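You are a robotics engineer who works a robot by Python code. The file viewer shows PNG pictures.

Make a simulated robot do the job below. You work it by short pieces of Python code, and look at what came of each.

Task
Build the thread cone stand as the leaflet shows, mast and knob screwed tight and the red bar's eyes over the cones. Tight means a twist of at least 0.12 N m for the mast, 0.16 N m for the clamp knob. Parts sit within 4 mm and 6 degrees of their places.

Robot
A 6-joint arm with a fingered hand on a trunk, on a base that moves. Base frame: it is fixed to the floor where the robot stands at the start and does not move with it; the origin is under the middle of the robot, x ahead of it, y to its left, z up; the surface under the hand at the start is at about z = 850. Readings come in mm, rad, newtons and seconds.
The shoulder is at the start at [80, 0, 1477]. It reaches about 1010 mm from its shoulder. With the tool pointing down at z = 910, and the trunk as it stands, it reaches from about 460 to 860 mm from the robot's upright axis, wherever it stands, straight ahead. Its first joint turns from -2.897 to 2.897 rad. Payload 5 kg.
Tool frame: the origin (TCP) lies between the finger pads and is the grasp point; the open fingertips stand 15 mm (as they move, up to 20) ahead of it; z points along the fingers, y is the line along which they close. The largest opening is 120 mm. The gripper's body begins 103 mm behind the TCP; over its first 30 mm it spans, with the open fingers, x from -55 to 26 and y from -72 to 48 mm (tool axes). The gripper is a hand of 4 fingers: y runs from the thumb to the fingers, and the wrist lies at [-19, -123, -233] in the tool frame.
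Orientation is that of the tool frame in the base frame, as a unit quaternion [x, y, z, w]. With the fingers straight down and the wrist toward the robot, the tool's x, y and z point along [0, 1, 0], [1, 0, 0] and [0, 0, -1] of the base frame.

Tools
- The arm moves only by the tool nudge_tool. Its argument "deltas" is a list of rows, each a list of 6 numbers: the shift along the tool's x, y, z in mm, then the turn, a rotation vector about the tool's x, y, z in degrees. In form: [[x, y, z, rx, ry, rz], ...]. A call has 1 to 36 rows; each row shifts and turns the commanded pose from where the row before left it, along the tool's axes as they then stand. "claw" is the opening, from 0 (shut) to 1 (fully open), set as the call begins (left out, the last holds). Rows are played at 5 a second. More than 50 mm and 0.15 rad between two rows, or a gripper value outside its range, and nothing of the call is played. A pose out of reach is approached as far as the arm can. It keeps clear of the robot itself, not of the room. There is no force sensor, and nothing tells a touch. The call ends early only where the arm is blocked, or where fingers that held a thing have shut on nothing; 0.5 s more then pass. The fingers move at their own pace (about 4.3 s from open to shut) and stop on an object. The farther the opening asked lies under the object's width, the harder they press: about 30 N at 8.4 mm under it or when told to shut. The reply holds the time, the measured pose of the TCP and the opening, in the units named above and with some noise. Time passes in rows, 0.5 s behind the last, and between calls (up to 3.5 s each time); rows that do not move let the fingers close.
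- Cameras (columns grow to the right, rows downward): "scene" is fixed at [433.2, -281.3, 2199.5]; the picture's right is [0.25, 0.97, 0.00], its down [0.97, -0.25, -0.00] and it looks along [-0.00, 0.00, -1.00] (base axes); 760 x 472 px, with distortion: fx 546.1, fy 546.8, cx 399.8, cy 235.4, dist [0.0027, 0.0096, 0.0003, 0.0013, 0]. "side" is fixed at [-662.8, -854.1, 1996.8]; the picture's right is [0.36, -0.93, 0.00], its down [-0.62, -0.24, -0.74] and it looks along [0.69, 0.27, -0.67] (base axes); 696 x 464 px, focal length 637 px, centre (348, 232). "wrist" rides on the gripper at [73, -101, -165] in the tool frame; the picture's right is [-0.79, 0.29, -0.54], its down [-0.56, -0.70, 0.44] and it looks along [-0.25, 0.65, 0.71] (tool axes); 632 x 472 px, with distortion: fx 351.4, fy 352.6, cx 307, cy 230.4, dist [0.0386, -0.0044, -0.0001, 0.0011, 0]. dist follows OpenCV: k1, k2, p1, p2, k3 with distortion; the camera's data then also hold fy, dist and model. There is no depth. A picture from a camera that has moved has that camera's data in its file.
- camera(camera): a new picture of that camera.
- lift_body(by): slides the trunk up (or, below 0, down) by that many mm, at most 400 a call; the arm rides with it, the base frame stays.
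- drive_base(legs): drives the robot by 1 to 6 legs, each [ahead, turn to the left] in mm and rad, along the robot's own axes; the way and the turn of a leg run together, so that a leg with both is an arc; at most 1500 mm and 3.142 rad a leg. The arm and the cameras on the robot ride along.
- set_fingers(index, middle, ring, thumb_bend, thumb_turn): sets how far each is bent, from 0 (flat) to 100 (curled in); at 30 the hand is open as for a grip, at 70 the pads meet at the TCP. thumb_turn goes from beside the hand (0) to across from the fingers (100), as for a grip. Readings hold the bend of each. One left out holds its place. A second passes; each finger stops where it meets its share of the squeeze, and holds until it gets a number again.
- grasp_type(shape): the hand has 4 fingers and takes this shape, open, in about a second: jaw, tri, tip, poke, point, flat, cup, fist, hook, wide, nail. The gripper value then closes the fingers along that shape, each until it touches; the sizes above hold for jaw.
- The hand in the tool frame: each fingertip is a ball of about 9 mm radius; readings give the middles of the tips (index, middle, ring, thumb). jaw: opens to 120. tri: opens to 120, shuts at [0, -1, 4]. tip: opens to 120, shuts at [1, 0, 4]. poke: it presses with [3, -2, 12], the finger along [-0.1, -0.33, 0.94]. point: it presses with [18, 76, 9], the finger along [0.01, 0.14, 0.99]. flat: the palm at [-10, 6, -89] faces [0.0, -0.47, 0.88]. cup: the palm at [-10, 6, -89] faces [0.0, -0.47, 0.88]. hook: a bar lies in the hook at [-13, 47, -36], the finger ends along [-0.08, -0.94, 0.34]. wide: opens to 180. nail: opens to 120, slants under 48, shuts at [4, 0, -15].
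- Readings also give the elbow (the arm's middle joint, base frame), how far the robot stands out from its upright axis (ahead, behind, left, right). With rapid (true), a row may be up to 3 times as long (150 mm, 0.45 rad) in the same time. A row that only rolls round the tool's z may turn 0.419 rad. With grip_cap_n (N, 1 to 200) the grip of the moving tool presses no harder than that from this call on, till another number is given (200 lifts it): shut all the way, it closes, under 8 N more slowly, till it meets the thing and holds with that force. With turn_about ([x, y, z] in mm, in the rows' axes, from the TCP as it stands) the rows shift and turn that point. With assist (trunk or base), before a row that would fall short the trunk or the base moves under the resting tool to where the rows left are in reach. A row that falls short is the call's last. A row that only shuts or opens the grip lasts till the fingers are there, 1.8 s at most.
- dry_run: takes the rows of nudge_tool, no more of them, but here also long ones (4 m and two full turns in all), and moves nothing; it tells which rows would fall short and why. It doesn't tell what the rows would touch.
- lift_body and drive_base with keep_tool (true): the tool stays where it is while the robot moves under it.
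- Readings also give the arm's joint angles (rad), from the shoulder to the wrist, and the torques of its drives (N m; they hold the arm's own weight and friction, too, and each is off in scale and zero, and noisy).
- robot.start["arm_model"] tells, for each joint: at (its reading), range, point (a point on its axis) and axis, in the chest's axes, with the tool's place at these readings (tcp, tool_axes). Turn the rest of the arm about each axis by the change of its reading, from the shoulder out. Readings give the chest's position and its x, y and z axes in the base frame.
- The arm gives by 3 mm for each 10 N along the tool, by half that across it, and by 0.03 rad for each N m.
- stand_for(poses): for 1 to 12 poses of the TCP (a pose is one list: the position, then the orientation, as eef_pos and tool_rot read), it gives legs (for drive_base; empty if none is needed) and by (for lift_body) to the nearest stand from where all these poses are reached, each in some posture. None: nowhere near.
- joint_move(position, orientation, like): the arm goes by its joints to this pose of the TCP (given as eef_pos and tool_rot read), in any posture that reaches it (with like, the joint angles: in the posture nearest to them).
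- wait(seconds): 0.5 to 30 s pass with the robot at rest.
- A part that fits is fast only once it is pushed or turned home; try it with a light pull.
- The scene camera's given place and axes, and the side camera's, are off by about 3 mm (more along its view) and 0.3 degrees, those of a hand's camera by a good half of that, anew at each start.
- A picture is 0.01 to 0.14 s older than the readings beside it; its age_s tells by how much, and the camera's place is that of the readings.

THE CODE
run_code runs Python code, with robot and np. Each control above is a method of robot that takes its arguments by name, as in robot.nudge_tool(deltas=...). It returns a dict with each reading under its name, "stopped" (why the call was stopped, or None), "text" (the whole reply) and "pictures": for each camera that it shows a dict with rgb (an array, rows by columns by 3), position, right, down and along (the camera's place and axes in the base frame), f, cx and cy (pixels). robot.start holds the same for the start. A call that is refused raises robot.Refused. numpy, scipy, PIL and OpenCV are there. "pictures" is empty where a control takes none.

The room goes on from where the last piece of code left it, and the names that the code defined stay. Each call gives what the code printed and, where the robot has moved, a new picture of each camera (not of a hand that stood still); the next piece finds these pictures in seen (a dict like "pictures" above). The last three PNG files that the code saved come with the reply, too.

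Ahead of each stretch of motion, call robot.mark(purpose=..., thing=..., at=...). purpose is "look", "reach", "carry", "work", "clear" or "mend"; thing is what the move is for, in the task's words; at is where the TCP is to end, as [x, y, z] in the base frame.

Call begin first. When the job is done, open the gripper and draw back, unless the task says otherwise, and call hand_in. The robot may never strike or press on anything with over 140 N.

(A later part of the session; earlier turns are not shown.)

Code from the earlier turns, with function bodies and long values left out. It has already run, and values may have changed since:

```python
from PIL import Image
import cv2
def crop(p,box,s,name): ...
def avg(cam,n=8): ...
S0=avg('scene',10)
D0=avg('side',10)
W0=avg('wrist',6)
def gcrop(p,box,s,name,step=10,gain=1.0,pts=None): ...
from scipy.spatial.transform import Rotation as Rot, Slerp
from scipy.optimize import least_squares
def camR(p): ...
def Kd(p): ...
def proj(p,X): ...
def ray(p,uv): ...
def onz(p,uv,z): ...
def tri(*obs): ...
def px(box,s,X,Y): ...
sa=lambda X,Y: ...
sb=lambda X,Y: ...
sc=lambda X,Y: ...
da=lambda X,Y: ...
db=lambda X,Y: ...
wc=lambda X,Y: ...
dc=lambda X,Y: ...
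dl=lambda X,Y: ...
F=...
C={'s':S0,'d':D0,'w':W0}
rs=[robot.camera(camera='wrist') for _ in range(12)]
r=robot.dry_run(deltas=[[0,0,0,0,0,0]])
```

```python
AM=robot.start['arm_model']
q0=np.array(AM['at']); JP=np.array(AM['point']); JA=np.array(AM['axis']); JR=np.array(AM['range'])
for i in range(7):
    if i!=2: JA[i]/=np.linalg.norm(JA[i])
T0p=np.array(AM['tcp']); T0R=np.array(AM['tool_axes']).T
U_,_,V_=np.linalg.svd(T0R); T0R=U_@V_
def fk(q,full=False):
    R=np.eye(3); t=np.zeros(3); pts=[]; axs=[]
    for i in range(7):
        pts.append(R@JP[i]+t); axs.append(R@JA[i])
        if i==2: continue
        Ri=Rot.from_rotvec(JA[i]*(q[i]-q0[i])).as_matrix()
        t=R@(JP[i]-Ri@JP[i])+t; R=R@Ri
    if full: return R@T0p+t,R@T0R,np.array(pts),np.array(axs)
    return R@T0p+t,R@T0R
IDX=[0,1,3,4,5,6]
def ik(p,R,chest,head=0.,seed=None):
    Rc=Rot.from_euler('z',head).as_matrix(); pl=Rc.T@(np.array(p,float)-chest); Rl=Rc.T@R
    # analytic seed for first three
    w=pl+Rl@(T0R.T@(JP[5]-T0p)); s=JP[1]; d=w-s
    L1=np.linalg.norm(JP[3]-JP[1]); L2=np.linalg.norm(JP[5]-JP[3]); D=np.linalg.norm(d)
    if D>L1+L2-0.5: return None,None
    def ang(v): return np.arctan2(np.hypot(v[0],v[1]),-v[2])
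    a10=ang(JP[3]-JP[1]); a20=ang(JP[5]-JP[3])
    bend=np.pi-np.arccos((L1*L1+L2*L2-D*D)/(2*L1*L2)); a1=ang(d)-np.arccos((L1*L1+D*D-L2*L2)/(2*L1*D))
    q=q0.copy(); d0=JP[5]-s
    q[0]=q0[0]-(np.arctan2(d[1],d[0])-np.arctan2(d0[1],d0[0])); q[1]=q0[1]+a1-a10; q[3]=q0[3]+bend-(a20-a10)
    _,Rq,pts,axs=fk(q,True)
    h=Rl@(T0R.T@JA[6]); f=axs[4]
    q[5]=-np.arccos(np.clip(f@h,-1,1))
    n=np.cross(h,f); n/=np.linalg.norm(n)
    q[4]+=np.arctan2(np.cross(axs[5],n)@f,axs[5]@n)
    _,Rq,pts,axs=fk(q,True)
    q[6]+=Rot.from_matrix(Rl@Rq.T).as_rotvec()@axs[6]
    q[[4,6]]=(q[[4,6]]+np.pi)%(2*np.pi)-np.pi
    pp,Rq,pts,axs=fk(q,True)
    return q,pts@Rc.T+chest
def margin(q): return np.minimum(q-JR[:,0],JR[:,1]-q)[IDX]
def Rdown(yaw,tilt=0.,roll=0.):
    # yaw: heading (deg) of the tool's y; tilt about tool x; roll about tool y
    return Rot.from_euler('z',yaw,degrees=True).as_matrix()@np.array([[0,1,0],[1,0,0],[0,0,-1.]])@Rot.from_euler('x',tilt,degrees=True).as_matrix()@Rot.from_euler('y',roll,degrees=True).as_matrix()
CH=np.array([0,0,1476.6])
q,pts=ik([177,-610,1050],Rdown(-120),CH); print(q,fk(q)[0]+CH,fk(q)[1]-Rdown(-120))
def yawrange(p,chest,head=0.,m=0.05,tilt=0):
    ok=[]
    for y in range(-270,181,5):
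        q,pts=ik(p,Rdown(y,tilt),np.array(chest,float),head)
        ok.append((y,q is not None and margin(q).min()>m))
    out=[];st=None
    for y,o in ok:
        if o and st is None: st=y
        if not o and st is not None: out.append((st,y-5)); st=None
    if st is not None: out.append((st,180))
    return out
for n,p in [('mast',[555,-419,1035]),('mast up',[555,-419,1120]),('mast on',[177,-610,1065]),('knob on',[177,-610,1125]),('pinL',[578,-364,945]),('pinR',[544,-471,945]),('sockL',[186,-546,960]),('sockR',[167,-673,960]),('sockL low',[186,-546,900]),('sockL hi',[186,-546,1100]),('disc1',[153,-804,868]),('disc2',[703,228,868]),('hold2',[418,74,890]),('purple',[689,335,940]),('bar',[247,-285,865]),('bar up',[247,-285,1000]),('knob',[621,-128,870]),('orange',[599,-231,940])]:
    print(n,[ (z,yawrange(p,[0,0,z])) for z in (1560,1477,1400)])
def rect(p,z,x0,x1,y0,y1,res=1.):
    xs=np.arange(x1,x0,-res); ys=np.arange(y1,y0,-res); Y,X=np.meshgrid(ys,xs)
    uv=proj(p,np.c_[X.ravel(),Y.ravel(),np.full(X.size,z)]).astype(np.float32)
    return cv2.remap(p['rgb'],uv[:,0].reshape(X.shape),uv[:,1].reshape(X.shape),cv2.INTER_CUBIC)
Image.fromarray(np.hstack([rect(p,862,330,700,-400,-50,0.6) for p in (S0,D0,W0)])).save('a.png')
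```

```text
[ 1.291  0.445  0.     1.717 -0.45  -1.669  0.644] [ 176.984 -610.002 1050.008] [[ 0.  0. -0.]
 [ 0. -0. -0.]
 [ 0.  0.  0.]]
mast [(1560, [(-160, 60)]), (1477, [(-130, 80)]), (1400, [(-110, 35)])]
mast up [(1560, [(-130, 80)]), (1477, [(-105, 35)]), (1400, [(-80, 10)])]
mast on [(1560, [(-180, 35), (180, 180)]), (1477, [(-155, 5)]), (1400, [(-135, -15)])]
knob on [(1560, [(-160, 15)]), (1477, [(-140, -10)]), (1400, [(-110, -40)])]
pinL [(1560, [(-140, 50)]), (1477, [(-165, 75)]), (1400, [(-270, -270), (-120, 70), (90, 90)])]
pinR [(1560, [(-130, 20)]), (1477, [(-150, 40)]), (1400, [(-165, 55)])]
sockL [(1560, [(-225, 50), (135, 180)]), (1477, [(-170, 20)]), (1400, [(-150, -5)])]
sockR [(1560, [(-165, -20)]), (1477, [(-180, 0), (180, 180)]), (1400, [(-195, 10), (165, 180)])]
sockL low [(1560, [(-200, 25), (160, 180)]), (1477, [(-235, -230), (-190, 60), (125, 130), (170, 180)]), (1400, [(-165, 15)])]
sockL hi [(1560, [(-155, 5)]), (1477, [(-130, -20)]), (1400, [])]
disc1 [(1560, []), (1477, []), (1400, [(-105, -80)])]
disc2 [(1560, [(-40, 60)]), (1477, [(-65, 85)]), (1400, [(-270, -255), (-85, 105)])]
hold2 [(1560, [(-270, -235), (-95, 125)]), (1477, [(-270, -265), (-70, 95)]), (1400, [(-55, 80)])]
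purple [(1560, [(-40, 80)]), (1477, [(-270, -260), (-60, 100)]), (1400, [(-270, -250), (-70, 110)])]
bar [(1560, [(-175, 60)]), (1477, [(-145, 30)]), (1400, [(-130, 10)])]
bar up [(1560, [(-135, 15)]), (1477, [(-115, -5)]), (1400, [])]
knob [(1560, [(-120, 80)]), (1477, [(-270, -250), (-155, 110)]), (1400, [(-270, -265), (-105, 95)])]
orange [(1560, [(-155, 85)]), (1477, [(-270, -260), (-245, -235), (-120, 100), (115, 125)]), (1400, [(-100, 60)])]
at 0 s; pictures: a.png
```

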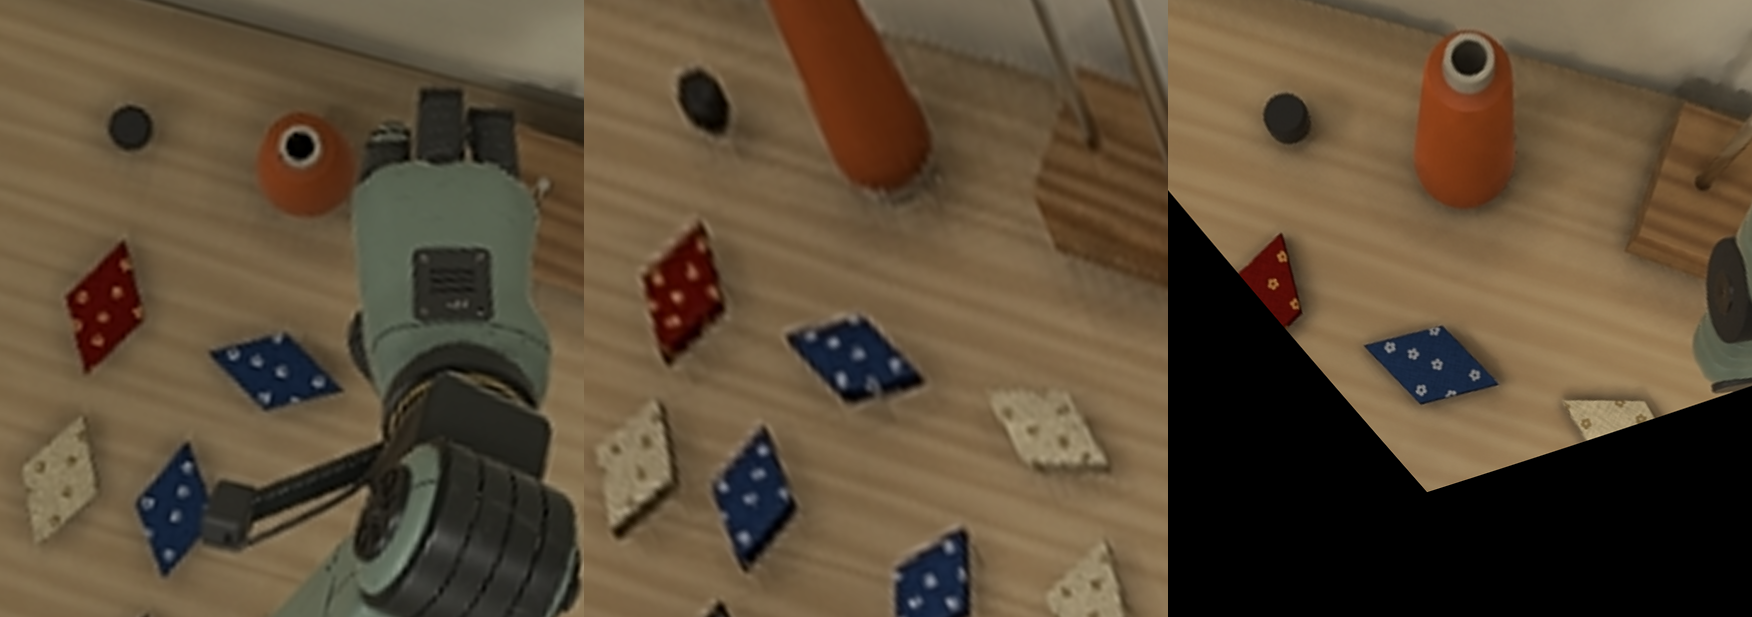

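```python
def blob(p,uv,r,sign=1,ch=None,it=4):
    a=p['rgb'].astype(float); g=a.mean(2) if ch is None else a[...,ch]
    u,v=uv
    for _ in range(it):
        s=np.arange(-r,r+1e-6,0.25); X,Y=np.meshgrid(s,s)
        pa=cv2.remap(g.astype(np.float32),(X+u).astype(np.float32),(Y+v).astype(np.float32),cv2.INTER_CUBIC)*sign
        m=X*X+Y*Y<=r*r; lo=np.percentile(pa[m],30); hi=pa[m].max(); w=np.clip(pa-(lo+0.3*(hi-lo)),0,0.45*(hi-lo))*m
        u+=(w*X).sum()/w.sum(); v+=(w*Y).sum()/w.sum()
    return np.array([u,v])
def unrect(p,X,Y,k): return proj(p,[700-Y*0.6,-50-(X-584*k)*0.6,862])
V={'s':S0,'d':D0,'w':W0}
for nm,(a,b,c) in {'f1':((233,354),(833,342),(1390,347)),'f2':((258,361),None,(1413,353)),'f3':((282,372),(857,353),(1437,364)),'f4':((320,382),(897,365),(1475,375)),'f5':((265,397),(841,379),(1421,390)),'r1':((117,292),(693,271),(1273,284)),'r2':((103,317),(678,297),None),'r3':((97,341),(673,321),None),'g1':((187,467),(763,450),None),'g2':((167,555),(744,538),None)}.items():
    o={}
    if nm=='f1': b=None
    if nm=='f2': b=(833,342)
    for k,(cn,uv,r) in enumerate((('s',a,2.5),('d',b,2.0),('w',c,6.5))):
        if uv is not None: o[cn]=blob(V[cn],unrect(V[cn],*uv,k),r,1,1)
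    F[nm]=o
for k in ('blue1','blue2','blue3'): F.pop(k,None)
for k in ('sockL','sockR','disc1','barmid','bareye'):
    for c in 'sd': F[k][c]=blob(V[c],F[k][c],2.8 if k[0]!='b' else 2,-1,None if k[0]!='b' else 0)
def corr(p,x):
    R=camR(p); q=dict(p); q['position']=np.array(p['position'])+R.T@x[:3]
    R2=Rot.from_rotvec(np.radians(x[3:6])).as_matrix().T@R; q['right'],q['down'],q['along']=R2; return q
SIG={'leafTL':1,'leafBL':1,'leafBR':1,'leafTR':1,'c1':.7,'c2':.7,'c3':.7,'c4':.7,'pinL':.6,'pinR':.6,'masttop':.6,'knob':.5,'stud':.6}
LEVEL=[['f1','f2','f3','f4','f5','r1','r2','r3','g1','g2'],['sockL','sockR'],['c1','c2','c3','c4'],['pinL','pinR'],['barmid','bareye'],['leafTL','leafTR'],['leafBL','leafBR']]
CAL={}
def BA(extra=None,vs=(0.3,0.03),verbose=True):
    names=[k for k in F if len(F[k])>=2]; wv=[k for k in V if k not in 'sd']
    X0=np.array([tri(*[(V[c],uv) for c,uv in F[k].items()])[0] for k in names])
    def cams(x):
        c={'s':corr(V['s'],x[0:6]),'d':corr(V['d'],x[6:12])}
        for i,k in enumerate(wv): c[k]=corr(corr(V[k],x[12:18]),x[18+6*i:24+6*i])
        return c
    n0=18+6*len(wv)
    byv={c:([i for i,k in enumerate(names) if c in F[k]]) for c in V}
    def res(x):
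        c=cams(x); X=x[n0:].reshape(-1,3); r=[x[0:6]/[3,3,6,.3,.3,.3],x[6:12]/[3,3,6,.3,.3,.3],x[12:18]/[1.7,1.7,2.5,.17,.17,.17],x[18:n0]/np.tile([vs[0]]*3+[vs[1]]*3,len(wv))]
        for cn,ii in byv.items():
            if ii: r.append(((np.atleast_2d(proj(c[cn],X[ii]))-np.array([F[names[i]][cn] for i in ii]))/np.array([[SIG.get(names[i],.25)] for i in ii])).ravel())
        D=dict(zip(names,X))
        for L in LEVEL:
            z=np.array([D[k][2] for k in L if k in D])
            if len(z): r.append((z-z.mean())/0.2)
        if extra: r.append(np.array(extra(D)))
        return np.concatenate(r)
    s=least_squares(res,np.r_[np.zeros(n0),X0.ravel()],loss='soft_l1',f_scale=2)
    CAL.update(s=s.x[0:6],d=s.x[6:12],w=s.x[12:18]); c=cams(s.x); X=dict(zip(names,s.x[n0:].reshape(-1,3)))
    sd=np.sqrt(np.diag(np.linalg.inv(s.jac.T@s.jac)))
    print(CAL, 'sd w',sd[12:18])
    if verbose:
        for i,k in enumerate(wv): print(k,s.x[18+6*i:24+6*i])
        for i,k in enumerate(names): print(k,X[k].round(1),sd[n0+3*i:n0+3*i+3].round(1),{cn:tuple(np.round(proj(c[cn],X[k])-uv,1).tolist()) for cn,uv in F[k].items()})
    return X,c
X,CC=BA(lambda D:[(D['f3'][2]-856)/4,(D['barmid'][2]-D['f3'][2])/1.5,(D['leafBL'][2]-D['f3'][2]+3)/3])
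```

```text
{'s': array([ 0.884,  0.614, -3.894, -0.097,  0.273,  0.059]), 'd': array([-0.427,  0.172,  0.932, -0.178, -0.129, -0.136]), 'w': array([-0.099,  0.625,  0.77 , -0.018,  0.009,  0.   ])} sd w [1.582 1.632 2.176 0.159 0.159 0.138]
w [-0.003  0.019  0.011 -0.001  0.     0.   ]
sockL [ 187.8 -542.1  881.5] [2.4 2.2 2.6] {'s': (-0.0, 0.1), 'd': (-0.0, 0.1)}
sockR [ 168.8 -670.5  881.5] [2.5 2.4 2.6] {'s': (-0.0, -0.0), 'd': (-0.0, -0.0)}
stud [ 179.1 -606.2  891.6] [2.6 2.4 3.2] {'s': (0.1, -0.1), 'd': (0.1, -0.0)}
c1 [ 141.9 -490.5  859.6] [2.7 2.4 2.8] {'s': (-0.3, 0.2), 'd': (-0.3, 0.0)}
c2 [ 247.9 -506.7  859.6] [2.7 2.4 2.8] {'s': (-0.0, 0.1), 'd': (-0.1, 0.1)}
c3 [ 216.5 -721.7  859.6] [2.9 2.7 2.8] {'s': (0.0, -0.2), 'd': (0.2, -0.2)}
c4 [ 109.6 -705.6  859.6] [2.8 2.7 2.8] {'s': (0.1, -0.0), 'd': (0.1, 0.1)}
disc1 [ 154.7 -802.4  866. ] [2.7 2.7 2.8] {'s': (0.1, -0.1), 'd': (0.1, -0.0)}
orange [ 603.9 -227.5  963.1] [2.4 1.9 2.5] {'s': (0.1, -0.0), 'd': (0.1, -0.1), 'w': (-0.0, 0.0)}
knob [ 628.3 -121.5  865.7] [2.9 2.3 3.5] {'s': (0.0, 0.1), 'd': (-0.1, -0.1), 'w': (-0.0, 0.1)}
pinL [ 582.2 -361.6  961.3] [2.5 2.1 2.6] {'s': (0.7, -0.2), 'd': (-0.2, 0.4), 'w': (0.5, -0.0)}
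pinR [ 545.7 -468.   961.3] [2.4 2.3 2.7] {'s': (-0.2, 0.2), 'w': (-0.2, 0.0)}
masttop [ 562.2 -414.3 1086.9] [2.5 2.1 2.9] {'s': (-0.2, 0.2), 'd': (-0.4, 0.1)}
barmid [ 249.  -278.6  858.1] [2.3 2.  2.5] {'s': (-0.0, -0.0), 'd': (-0.0, -0.0)}
bareye [ 232.9 -341.7  858.1] [2.3 2.  2.5] {'s': (0.0, -0.0), 'd': (0.0, 0.0)}
leafTL [ 473.9 -507.7 1114.5] [2.8 2.4 2.9] {'s': (0.1, -0.1), 'd': (0.1, -0.1)}
leafBL [ 326.7 -471.5  854.8] [3.  2.7 3.2] {'s': (-0.0, -0.1), 'd': (0.0, -0.1)}
leafBR [ 222.6 -877.6  854.8] [3.3 3.3 3.2] {'s': (-0.1, 0.1), 'd': (-0.1, 0.1)}
leafTR [ 369.1 -915.1 1114.5] [3.1 3.2 2.9] {'s': (-0.2, 0.2), 'd': (-0.2, 0.1)}
f1 [ 492.3 -183.2  858.1] [2.3 2.  2.6] {'s': (-0.0, 0.1), 'w': (-0.0, 0.0)}
f2 [ 488.3 -197.3  858.2] [2.3 2.  2.6] {'s': (-0.0, 0.0), 'd': (-0.1, 0.1), 'w': (0.0, -0.0)}
f3 [ 481.9 -211.8  858.1] [2.3 2.  2.6] {'s': (-0.1, 0.1), 'd': (-0.2, -0.0), 'w': (0.0, 0.0)}
f4 [ 475.6 -234.5  858.2] [2.3 2.  2.6] {'s': (-0.1, 0.1), 'd': (0.1, 0.0), 'w': (-0.1, -0.0)}
f5 [ 466.5 -202.1  858.1] [2.3 2.  2.6] {'s': (0.1, -0.1), 'd': (-0.0, 0.0), 'w': (0.1, -0.0)}
r1 [ 530.7 -112.6  858.1] [2.4 2.1 2.6] {'s': (-0.0, -0.0), 'd': (0.1, -0.1), 'w': (-0.0, 0.0)}
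r2 [ 515.2 -103.9  858.2] [2.5 2.2 2.6] {'s': (0.1, -0.0), 'd': (0.1, 0.1)}
r3 [ 500.9 -101.3  858.1] [2.4 2.2 2.6] {'s': (-0.1, 0.1), 'd': (-0.1, 0.0)}
g1 [ 424.6 -154.9  858.1] [2.3 2.1 2.6] {'s': (0.0, -0.1), 'd': (0.1, -0.1)}
g2 [ 372.  -143.8  858.1] [2.3 2.1 2.6] {'s': (-0.0, -0.0), 'd': (0.0, -0.0)}
at 0 s; pictures: none, as the robot has not moved
```

```python
Sc,Dc,Wc=CC['s'],CC['d'],CC['w']
e=[onz(Sc,uv,852) for uv in [(133.5,132.5),(698,130.5),(699,327),(134,330)]]
vv=e[1]-e[0]; vv/=np.linalg.norm(vv); uu=np.array([vv[1],-vv[0],0]); print(uu,vv,np.degrees(np.arctan2(uu[1],uu[0])))
def UV(X): X=np.array(X,float); return np.stack([X@uu,X@vv,X[...,2]],-1)
def XY(u,v,z): return u*uu+v*vv+np.array([0,0,z])
print(UV(e))
for k in X: print(k,UV(X[k]).round(0),end='; ')
print()
print('floor line',UV(onz(Sc,(60,293),0)),UV(onz(Sc,(60,298),80)), 'right thing',UV(onz(Sc,(22,250),0)),UV(onz(Sc,(17,150),0)))
for z in (882,1020,1030,1040,1050,1060,1075,1087): print(z,proj(Dc,[562.2,-414.3,z]))
gcrop(S0,(560,320,720,375),7,'a.png',gain=1.4)
gcrop(D0,(130,30,270,170),7,'b.png',gain=1.4)
TL,TR,BL=X['leafTL'],X['leafTR'],X['leafBL']
a,b=np.meshgrid(np.linspace(0,1,1400),np.linspace(0,1,1000))
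PP=TL+a.ravel()[:,None]*(TR-TL)+b.ravel()[:,None]*(BL-TL); uv=proj(Dc,PP).astype(np.float32)
im=cv2.remap(D0['rgb'],uv[:,0].reshape(a.shape),uv[:,1].reshape(a.shape),cv2.INTER_CUBIC)
Image.fromarray((255*(im/255.)**0.7).astype(np.uint8)).save('c.png')
```

```text
[ 0.968 -0.251  0.   ] [0.251 0.968 0.   ] -14.549496925499518
[[ 230.435 -811.159  852.   ]
 [ 230.435  584.502  852.   ]
 [ 716.118  584.142  852.   ]
 [ 717.074 -811.174  852.   ]]
sockL [ 318. -477.  882.]; sockR [ 332. -607.  881.]; stud [ 326. -542.  892.]; c1 [ 261. -439.  860.]; c2 [ 367. -428.  860.]; c3 [ 391. -644.  860.]; c4 [ 283. -655.  860.]; disc1 [ 351. -738.  866.]; orange [642. -68. 963.]; knob [639.  40. 866.]; pinL [ 654. -204.  961.]; pinR [ 646. -316.  961.]; masttop [ 648. -260. 1087.]; barmid [ 311. -207.  858.]; bareye [ 311. -272.  858.]; leafTL [ 586. -372. 1114.]; leafBL [ 435. -374.  855.]; leafBR [ 436. -794.  855.]; leafTR [ 587. -793. 1114.]; f1 [523. -54. 858.]; f2 [522. -68. 858.]; f3 [520. -84. 858.]; f4 [ 519. -107.  858.]; f5 [502. -78. 858.]; r1 [542.  24. 858.]; r2 [525.  29. 858.]; r3 [510.  28. 858.]; g1 [450. -43. 858.]; g2 [396. -46. 858.]; 
floor line [  709.662 -1515.387     0.   ] [  721.013 -1466.288    80.   ] right thing [  536.537 -1666.131     0.   ] [  135.809 -1684.838     0.   ]
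882 [363.635 216.144]
1020 [364.541 174.883]
1030 [364.61  171.709]
1040 [364.681 168.509]
1050 [364.752 165.282]
1060 [364.823 162.028]
1075 [364.931 157.096]
1087 [365.019 153.104]
at 0 s; pictures: a.png, b.png, c.png
```

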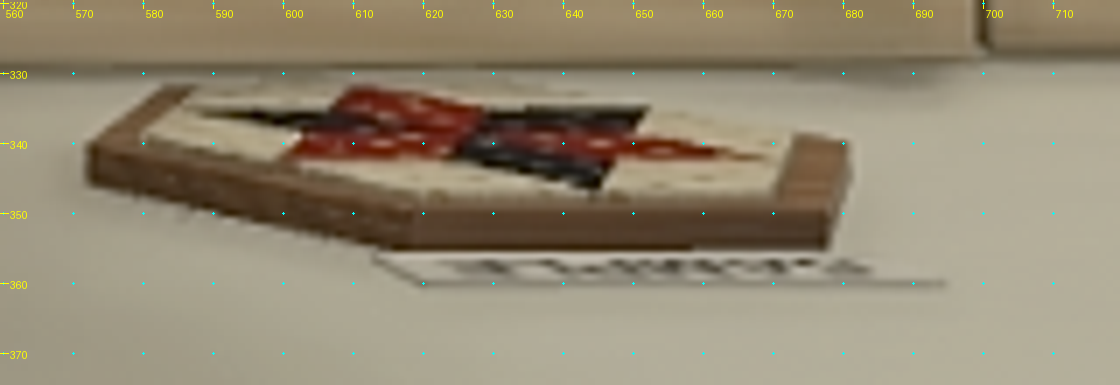

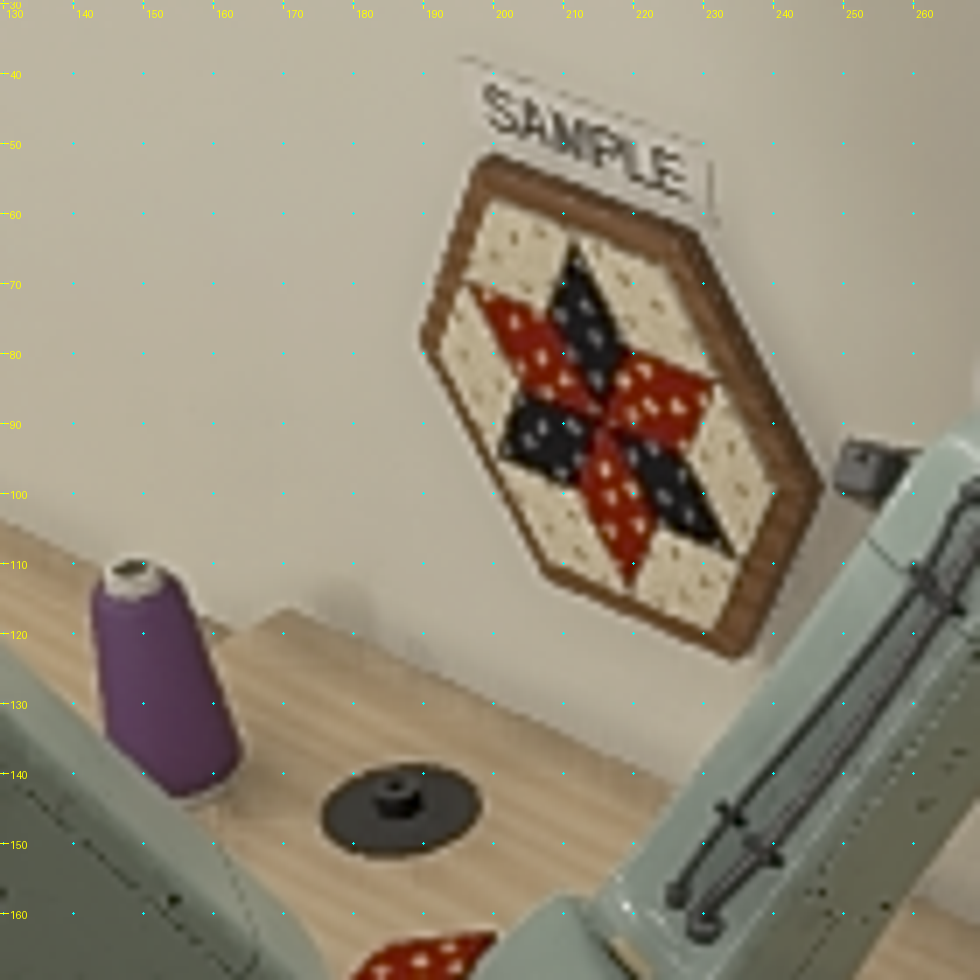

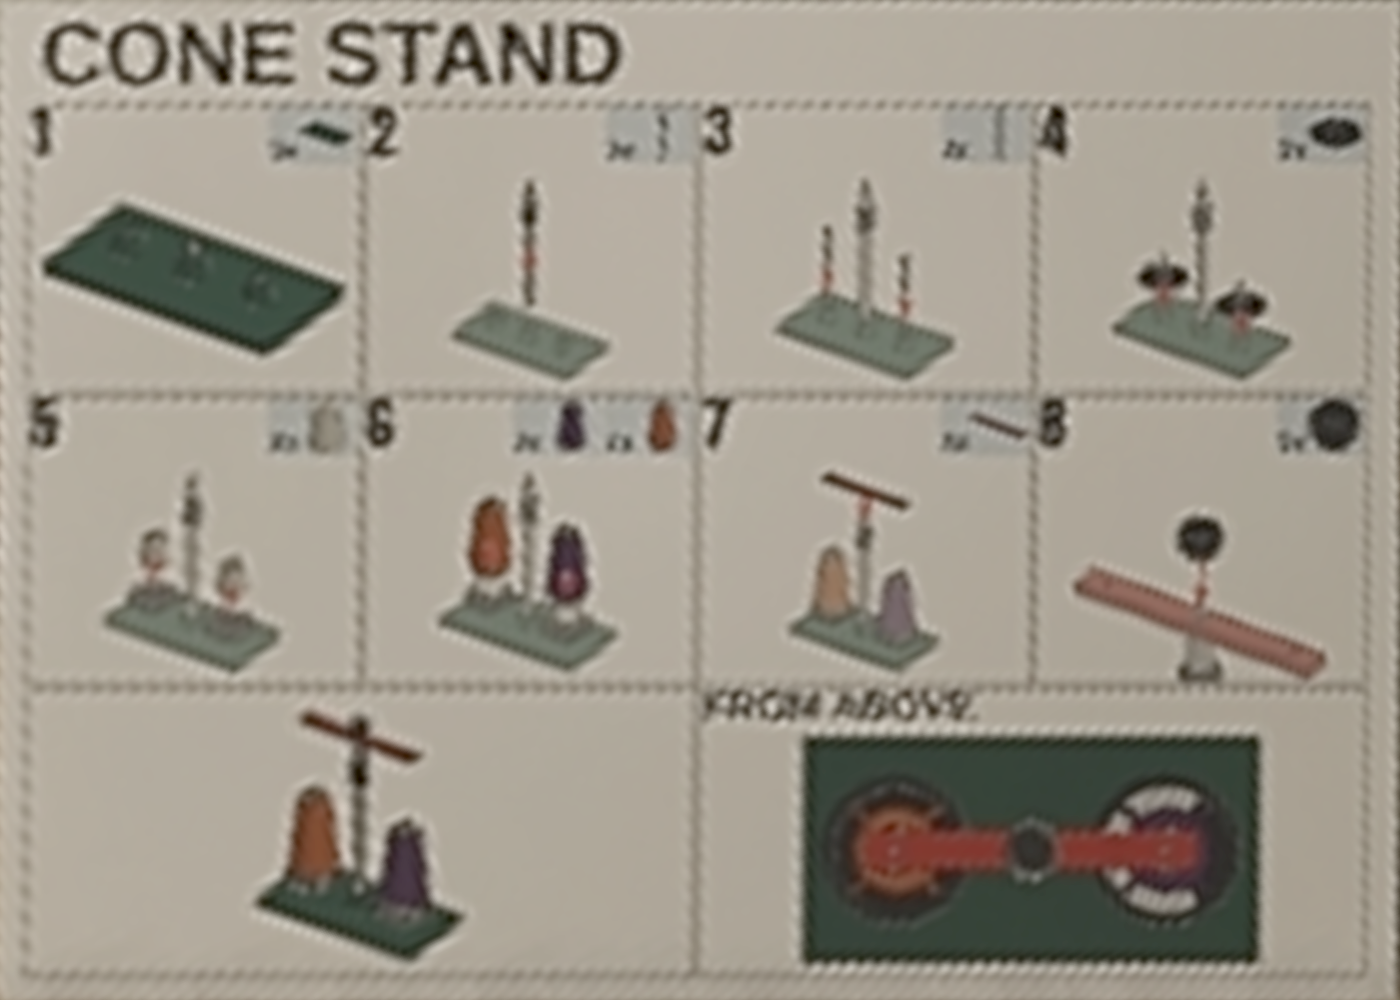

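```python
ea=lambda X,Y:px((560,320),7,X,Y); eb=lambda X,Y:px((130,30),7,X,Y)
for n,a,b in [('labelR',ea(418,284),eb(710,143)),('labelL',ea(946,284),eb(460,56)),('purple',sc(1092,921),eb(130,568)),('disc2',sc(722,1005),eb(397,784)),('hexR',ea(88,145),eb(808,492)),('hexTR',ea(418,207),eb(685,243))]:
    Xx,er=tri((Sc,a),(Dc,b)); print(n,Xx,UV(Xx),er)
    if n in('purple','disc2'): F[n]=dict(s=a,d=b); SIG[n]=.35
LEVEL+= [['orange','purple'],['disc1','disc2']]
from scipy.interpolate import PchipInterpolator
class St: pass
st=St(); st.p=np.array([520.4,-289.8,1105.0]); st.R=Rdown(0); st.a=np.array([0.,0,0]); st.chest=np.array([0,0,1476.6]); st.head=0.; st.last=robot.start; LOG=[]
def plan(wps,vmax=42,wmax=7.5,ease=True,start=None):
    # wps: list of (pos,(yaw,tilt,roll))
    s0=start if start is not None else np.r_[st.p,st.a]
    W=np.array([s0]+[np.r_[np.array(p,float),np.r_[np.atleast_1d(a),0,0][:3]] for p,a in wps])
    def cost(A):
        d=np.diff(A,axis=0); return np.maximum(np.linalg.norm(d[:,:3],axis=1)/vmax,np.linalg.norm(d[:,3:],axis=1)/wmax)+1e-9
    t=np.r_[0,np.cumsum(cost(W)**0.75)]
    f=PchipInterpolator(t,W); tt=np.linspace(0,t[-1],600); A=f(tt); c=np.r_[0,np.cumsum(cost(A))]
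    L=c[-1]
    if ease and L>1.5:
        m=max(0,int(np.ceil(L-1.5))); w=np.r_[0.5,np.ones(m),0.7,0.3]
    else: w=np.ones(max(1,int(np.ceil(L-1e-4))))
    ss=np.cumsum(w)/w.sum()*L
    return f(np.interp(ss,c,tt))
def rows_of(A):
    p,R=st.p,st.R; rows=[]
    for a in A:
        R2=Rdown(*a[3:]); rows.append(np.r_[R.T@(a[:3]-p),np.degrees(Rot.from_matrix(R.T@R2).as_rotvec())].tolist()); p,R=a[:3],R2
    return rows
def angles(R,near=None):
    M=np.array([[0,1,0],[1,0,0],[0,0,-1.]]).T@R; e=Rot.from_matrix(M).as_euler('ZXY',degrees=True); y=-e[0]
    near=st.a[0] if near is None else near
    return np.array([(y-near+180)%360-180+near,e[1],e[2]])
def note(r,show=True):
    st.last=r; LOG.append((st.p.copy(),st.a.copy(),{k:v for k,v in r.items() if k!='pictures'},{k:v for k,v in r['pictures'].get('wrist',{}).items() if k!='rgb'}))
    st.chest=np.array(r['chest position']); ax=np.array(r['chest axes'])[0]; st.head=np.arctan2(ax[1],ax[0])
    if show: print('t',r['clock'],'stop',r['stopped'],'pos',r['eef_pos'],'err',(np.array(r['eef_pos'])-st.p).round(1),'ang',angles(Rot.from_quat(r['tool_rot']).as_matrix()).round(1),'w',r['gripper_width'],'bend',r['bend'],'chest',r['chest position'],'\n   tips',r['fingertips'],'tq',r['joint torques'])
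    return r
def run(A,show=True,**kw):
    r=None
    for i in range(0,len(A),36):
        B=A[i:i+36]; r=robot.nudge_tool(deltas=rows_of(B),**kw)
        st.p=B[-1,:3].copy(); st.a=B[-1,3:].copy(); st.R=Rdown(*st.a); note(r,show)
        if r['stopped']: print(r['text']); raise RuntimeError('stopped')
    return r
def hold(n=1,**kw): return run(np.tile(np.r_[st.p,st.a],(n,1)),**kw)
WALL=722.
def hand_spheres(w):
    h=w/2+9
    S=[(8,h,5,10),(-14,h,5,10),(-36,h,0,10),(0,-h,3,10),(10,h*.7+28,-22,13),(-14,h*.7+28,-22,13),(-40,h*.7+28,-24,13),(14,h*.35+32,-55,15),(-14,h*.35+32,-55,15),(-44,h*.35+32,-55,15),(0,-h*.7-20,-35,14),(0,-h*.35-32,-70,17),(4,15,-100,28),(-34,15,-100,28),(4,-50,-115,28),(-15,-25,-130,42),(-18,-65,-165,42),(-19,-123,-233,58),(73,-101,-165,22),(40,-95,-180,12)]
    return np.array(S,float)
def seg_d(P,a,b):
    ab=b-a; t=np.clip((P-a)@ab/(ab@ab),0,1); return np.linalg.norm(P-a-t[:,None]*ab,axis=1)
def box_d(P,lo,hi): return np.linalg.norm(np.maximum(np.maximum(np.array(lo)-P,P-np.array(hi)),0),axis=1)
OBS={'mast':([562,-414,880],[562,-414,1080],11),'pinL':([582,-362,880],[582,-362,958],4),'pinR':([546,-468,880],[546,-468,958],4),'orange':([604,-227.5,870],[604,-227.5,940],27),'purple':([693,338,870],[693,338,940],27),'hold2':([422,81,860],[422,81,885],17)}
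def clear(A,w=50,chest=None,head=None,skip=(),held=None,show=True):
    chest=st.chest if chest is None else np.array(chest,float); head=st.head if head is None else head
    HS=hand_spheres(w); out={}
    if held is not None: HS=np.vstack([HS,held])
    for i,a in enumerate(A):
        R=Rdown(*a[3:]); P=HS[:,:3]@R.T+a[:3]; r=HS[:,3]
        q,pts=ik(a[:3],R,chest,head); d={}
        if q is None: d['jm']=np.array([-9.])
        else:
            d['jm']=margin(q); t=np.linspace(0,1,8)[:,None]
            P=np.vstack([P,pts[3]+t*(pts[5]-pts[3]),pts[1]+t*(pts[3]-pts[1])]); r=np.r_[r,np.linspace(62,48,8),np.full(8,62)]
        Q=UV(P); d['wall']=WALL-Q[:,0]-r; d['table']=box_d(Q,[230,-811,820],[717,1500,852])-r
        d['sample']=box_d(Q,[698,225,945],[730,465,1160])-r
        Q2=Q.copy(); Q2[:,1]-=np.clip(Q[:,1],-794,-372); d['leaf']=seg_d(Q2,np.array([436,0,855.]),np.array([587,0,1114.]))-r-2
        for k,(p0,p1,rr) in OBS.items():
            if k not in skip: d[k]=seg_d(P,np.array(p0,float),np.array(p1,float))-r-rr
        for k,v in d.items():
            if k not in out or v.min()<out[k][0]: out[k]=(round(float(v.min()),2),i,int(v.argmin()))
    if show: print(len(A),'rows',{k:v for k,v in out.items() if v[0]<70})
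    return out
for y in (-60,-70,-80,-90):
    clear(np.array([[562,-414,1031,y,0,0],[562,-414,1080,y,0,0]]),w=45,chest=[0,0,1555],skip=('mast',))
```

```text
labelR [ 762.54    62.276 1182.819] [ 722.441  251.842 1182.819] [array([-0.24,  0.2 ]), array([-0.21, -0.01])]
labelL [ 799.047  200.037 1179.821] [ 723.169  394.355 1179.821] [array([-0.,  0.]), array([-0., -0.])]
purple [694.808 342.946 963.535] [586.372 506.495 963.535] [array([ 0.05, -0.04]), array([0.04, 0.01])]
disc2 [710.017 236.265 867.584] [627.894 407.056 867.584] [array([-0.18,  0.15]), array([-0.18, -0.02])]
hexR [ 740.713   22.955 1045.3  ] [ 711.192  208.298 1045.3  ] [array([-0.16,  0.14]), array([-0.16, -0.  ])]
hexTR [ 757.192   80.077 1138.871] [ 712.793  267.728 1138.871] [array([-1.32,  1.1 ]), array([-1.18, -0.1 ])]
2 rows {'jm': (0.58, 1, 4), 'wall': (18.78, 0, 4), 'leaf': (62.71, 0, 13), 'pinL': (68.4, 0, 3), 'pinR': (59.47, 0, 1)}
2 rows {'jm': (0.53, 1, 4), 'wall': (23.09, 1, 7), 'leaf': (57.61, 1, 9), 'pinL': (65.68, 0, 3), 'pinR': (58.07, 0, 1)}
2 rows {'jm': (0.47, 1, 4), 'wall': (27.58, 0, 18), 'leaf': (53.5, 1, 6), 'pinL': (63.39, 0, 3), 'pinR': (57.45, 0, 1)}
2 rows {'jm': (0.41, 1, 4), 'wall': (6.73, 0, 18), 'leaf': (50.01, 1, 6), 'pinL': (61.63, 0, 3), 'pinR': (57.65, 0, 1)}
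at 0 s; pictures: none, as the robot has not moved
```

```python
def lift(by,**kw):
    r=robot.lift_body(by=by,**kw)
    if not kw.get('keep_tool'): st.p=st.p+[0,0,by]
    return note(r)
robot.mark(purpose='reach',thing='mast',at=[562,-414,1035])
lift(76)
V['w1']=avg('wrist',4)
note(robot.grasp_type(shape='tri'))
A=plan([([556,-390,1165],-55),([564.5,-412,1118],-75)])
clear(A,w=110)
print(robot.dry_run(deltas=rows_of(A))['text'])
```

```text
t 1.5 stop None pos [521.5, -289.6, 1181.9] err [1.1 0.2 0.9] ang [-0.  -0.1  0.1] w 119.8 bend [30.0, 30.0, 30.0, 30.0, 97.0] chest [0.4, -0.4, 1552.2] 
   tips [[8.1, 68.1, 4.2], [-14.4, 69.3, 4.4], [-35.5, 69.2, -0.3], [-0.2, -70.0, 2.5]] tq [0.02, 18.78, -0.91, 9.26, 0.36, 1.08, -0.04]
t 2.4 stop None pos [518.9, -290.1, 1180.7] err [-1.5 -0.3 -0.3] ang [-0.  -0.1  0.1] w 118.4 bend [31.0, 30.0, 92.0, 30.0, 97.0] chest [0.1, -0.3, 1552.2] 
   tips [[11.3, 68.1, 3.5], [-10.5, 69.0, 4.7], [-33.5, -9.6, -58.6], [-0.2, -70.0, 2.5]] tq [-0.61, 18.98, -0.9, 9.12, 0.24, 1.15, -0.14]
12 rows {'jm': (0.15, 0, 4), 'wall': (10.77, 8, 4), 'leaf': (61.83, 11, 6), 'mast': (50.71, 11, 0)}
every row is in reach
fingertips at the last pose, as now bent (base frame): [[593.0, -475.0, 1114.0], [572.0, -481.0, 1113.0], [530.0, -412.0, 1177.0], [546.0, -344.0, 1116.0]]
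at 2 s; pictures: scene, wrist, side
```

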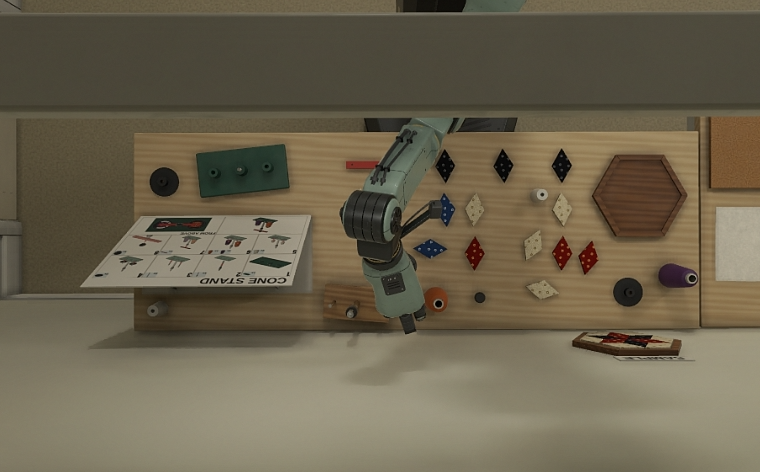

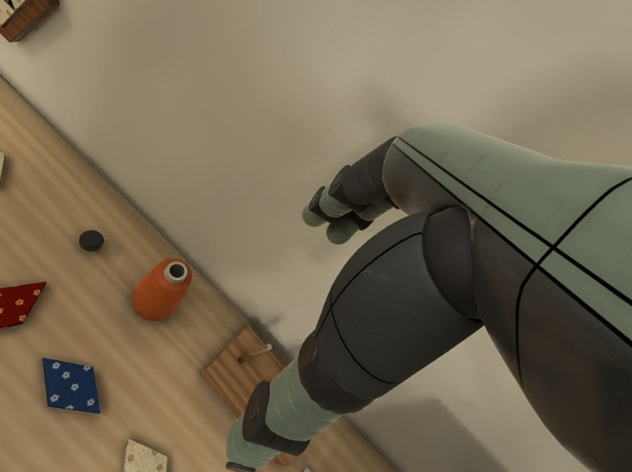

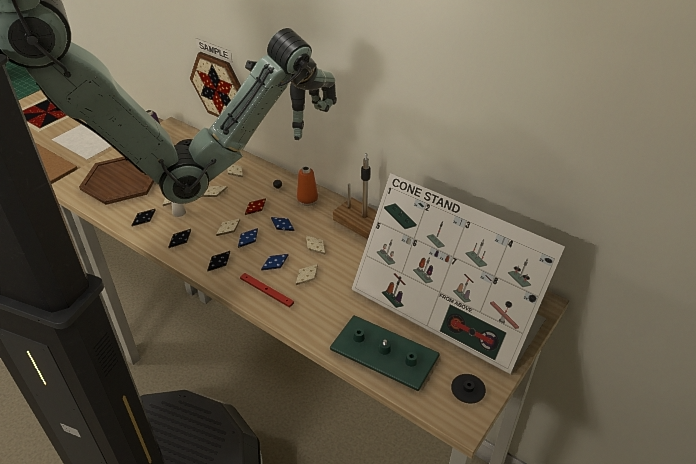

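```python
for p in (V['w'],V['w1'],seen['wrist']): print([p[k] for k in ('position','right','down','along')])
A=plan([([546,-392,1165],-55),([562,-414,1118],-75)])
clear(A,w=110)
run(A,claw=0.4)
V['w2']=avg('wrist',6); print([V['w2'][k] for k in ('position','right','down','along')], LOG[-1][3])
gcrop(V['w2'],(0,0,632,472),2.4,'a.png',gain=1.4,step=40)
```

```text
[array([ 420.2, -218.1, 1268.3]), array([ 0.289, -0.789,  0.541]), array([-0.701, -0.56 , -0.442]), array([ 0.652, -0.251, -0.715])]
[array([ 419.6, -219.1, 1344.9]), array([ 0.289, -0.791,  0.54 ]), array([-0.701, -0.559, -0.444]), array([ 0.652, -0.25 , -0.715])]
[array([ 419.4, -219. , 1345.4]), array([ 0.289, -0.791,  0.54 ]), array([-0.701, -0.559, -0.444]), array([ 0.653, -0.25 , -0.715])]
12 rows {'jm': (0.15, 0, 4), 'wall': (16.42, 11, 4), 'leaf': (59.18, 11, 6), 'mast': (51.45, 11, 0)}
t 5.3 stop None pos [563.5, -416.3, 1117.4] err [ 1.5 -2.3 -0.6] ang [-75.2  -0.1  -0.1] w 47.6 bend [54.0, 54.0, 95.0, 55.0, 100.0] chest [-0.1, -0.4, 1552.2] 
   tips [[10.7, 33.4, 4.0], [-10.7, 33.4, 5.2], [-32.7, -8.5, -65.6], [0.0, -34.0, 4.4]] tq [-0.9, 22.31, -0.63, 10.2, -1.08, 1.31, -0.03]
[array([ 607.6, -300.2, 1280.5]), array([-0.688, -0.478,  0.546]), array([-0.721,  0.532, -0.444]), array([-0.078, -0.699, -0.711])] {}
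at 5 s; pictures: scene, wrist, side, a.png
```

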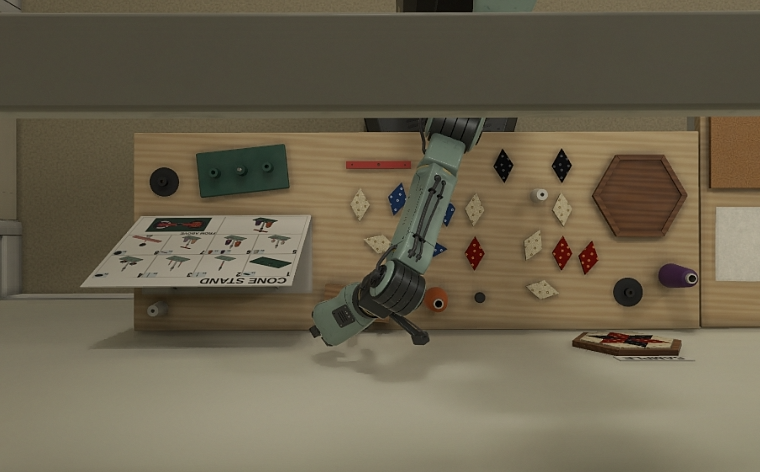

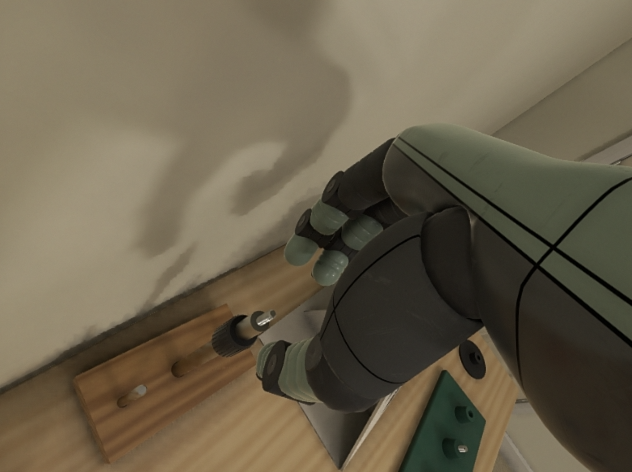

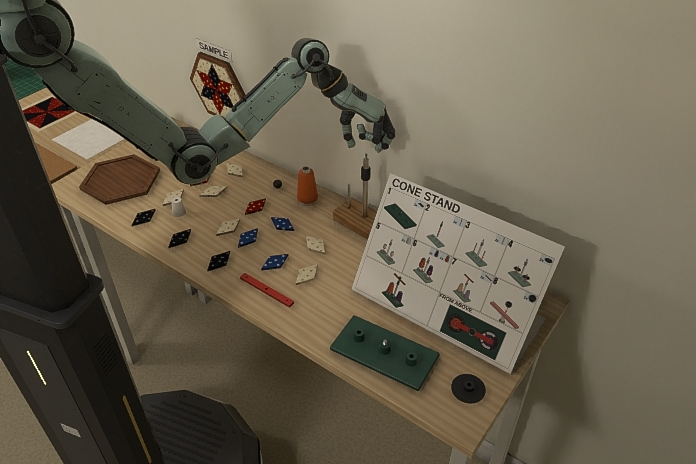

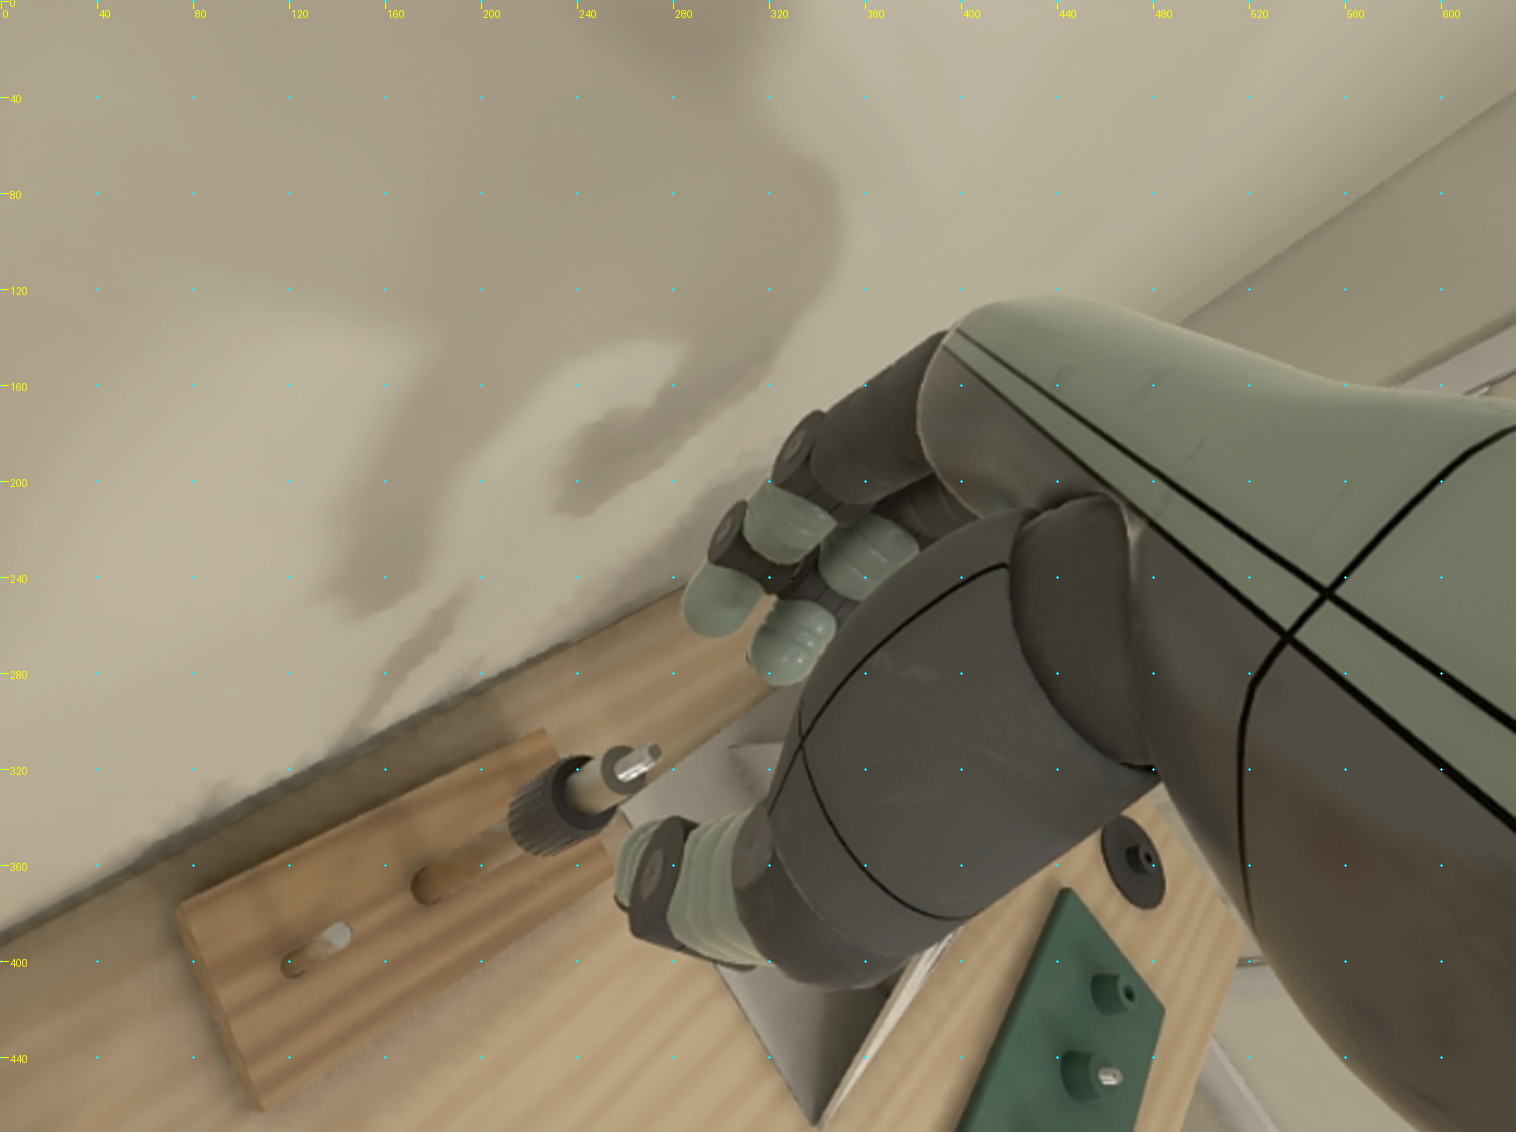

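```python
def cw(p): return corr(p,CAL['w'])
def mosaic(items,name,cols=3,gain=1.5,half=16,s=14,step=5):
    ims=[]
    for it in items:
        p,uv=it[0],it[1]; h=it[3] if len(it)>3 else half
        u,v=int(round(uv[0])),int(round(uv[1]))
        gcrop(p,(u-h,v-h,u+h,v+h),s*half/h,'/tmp/_m.jpg',step=step if h<25 else 10,gain=gain,pts=it[2] if len(it)>2 and it[2] is not None else [uv]); ims.append(Image.open('/tmp/_m.jpg').copy())
    w=2*half*s; M=Image.new('RGB',(min(cols,len(ims))*(w+4),((len(ims)-1)//cols+1)*(w+4)))
    for i,im in enumerate(ims): M.paste(im,((i%cols)*(w+4),(i//cols)*(w+4)))
    M.save(name)
p=cw(V['w2'])
mosaic([(p,proj(p,X[k])) for k in ('masttop','pinL','sockR','stud','disc1','leafBL')],'a.png')
p=cw(V['w1'])
mosaic([(p,proj(p,X[k])) for k in ('pinL','orange','knob','f3','r1')]+[(Wc,proj(Wc,X['pinL']))],'b.png')
gcrop(V['w2'],(100,290,290,420),7,'c.png',gain=1.5)
```

```text
at 5 s; pictures: a.png, b.png, c.png
```

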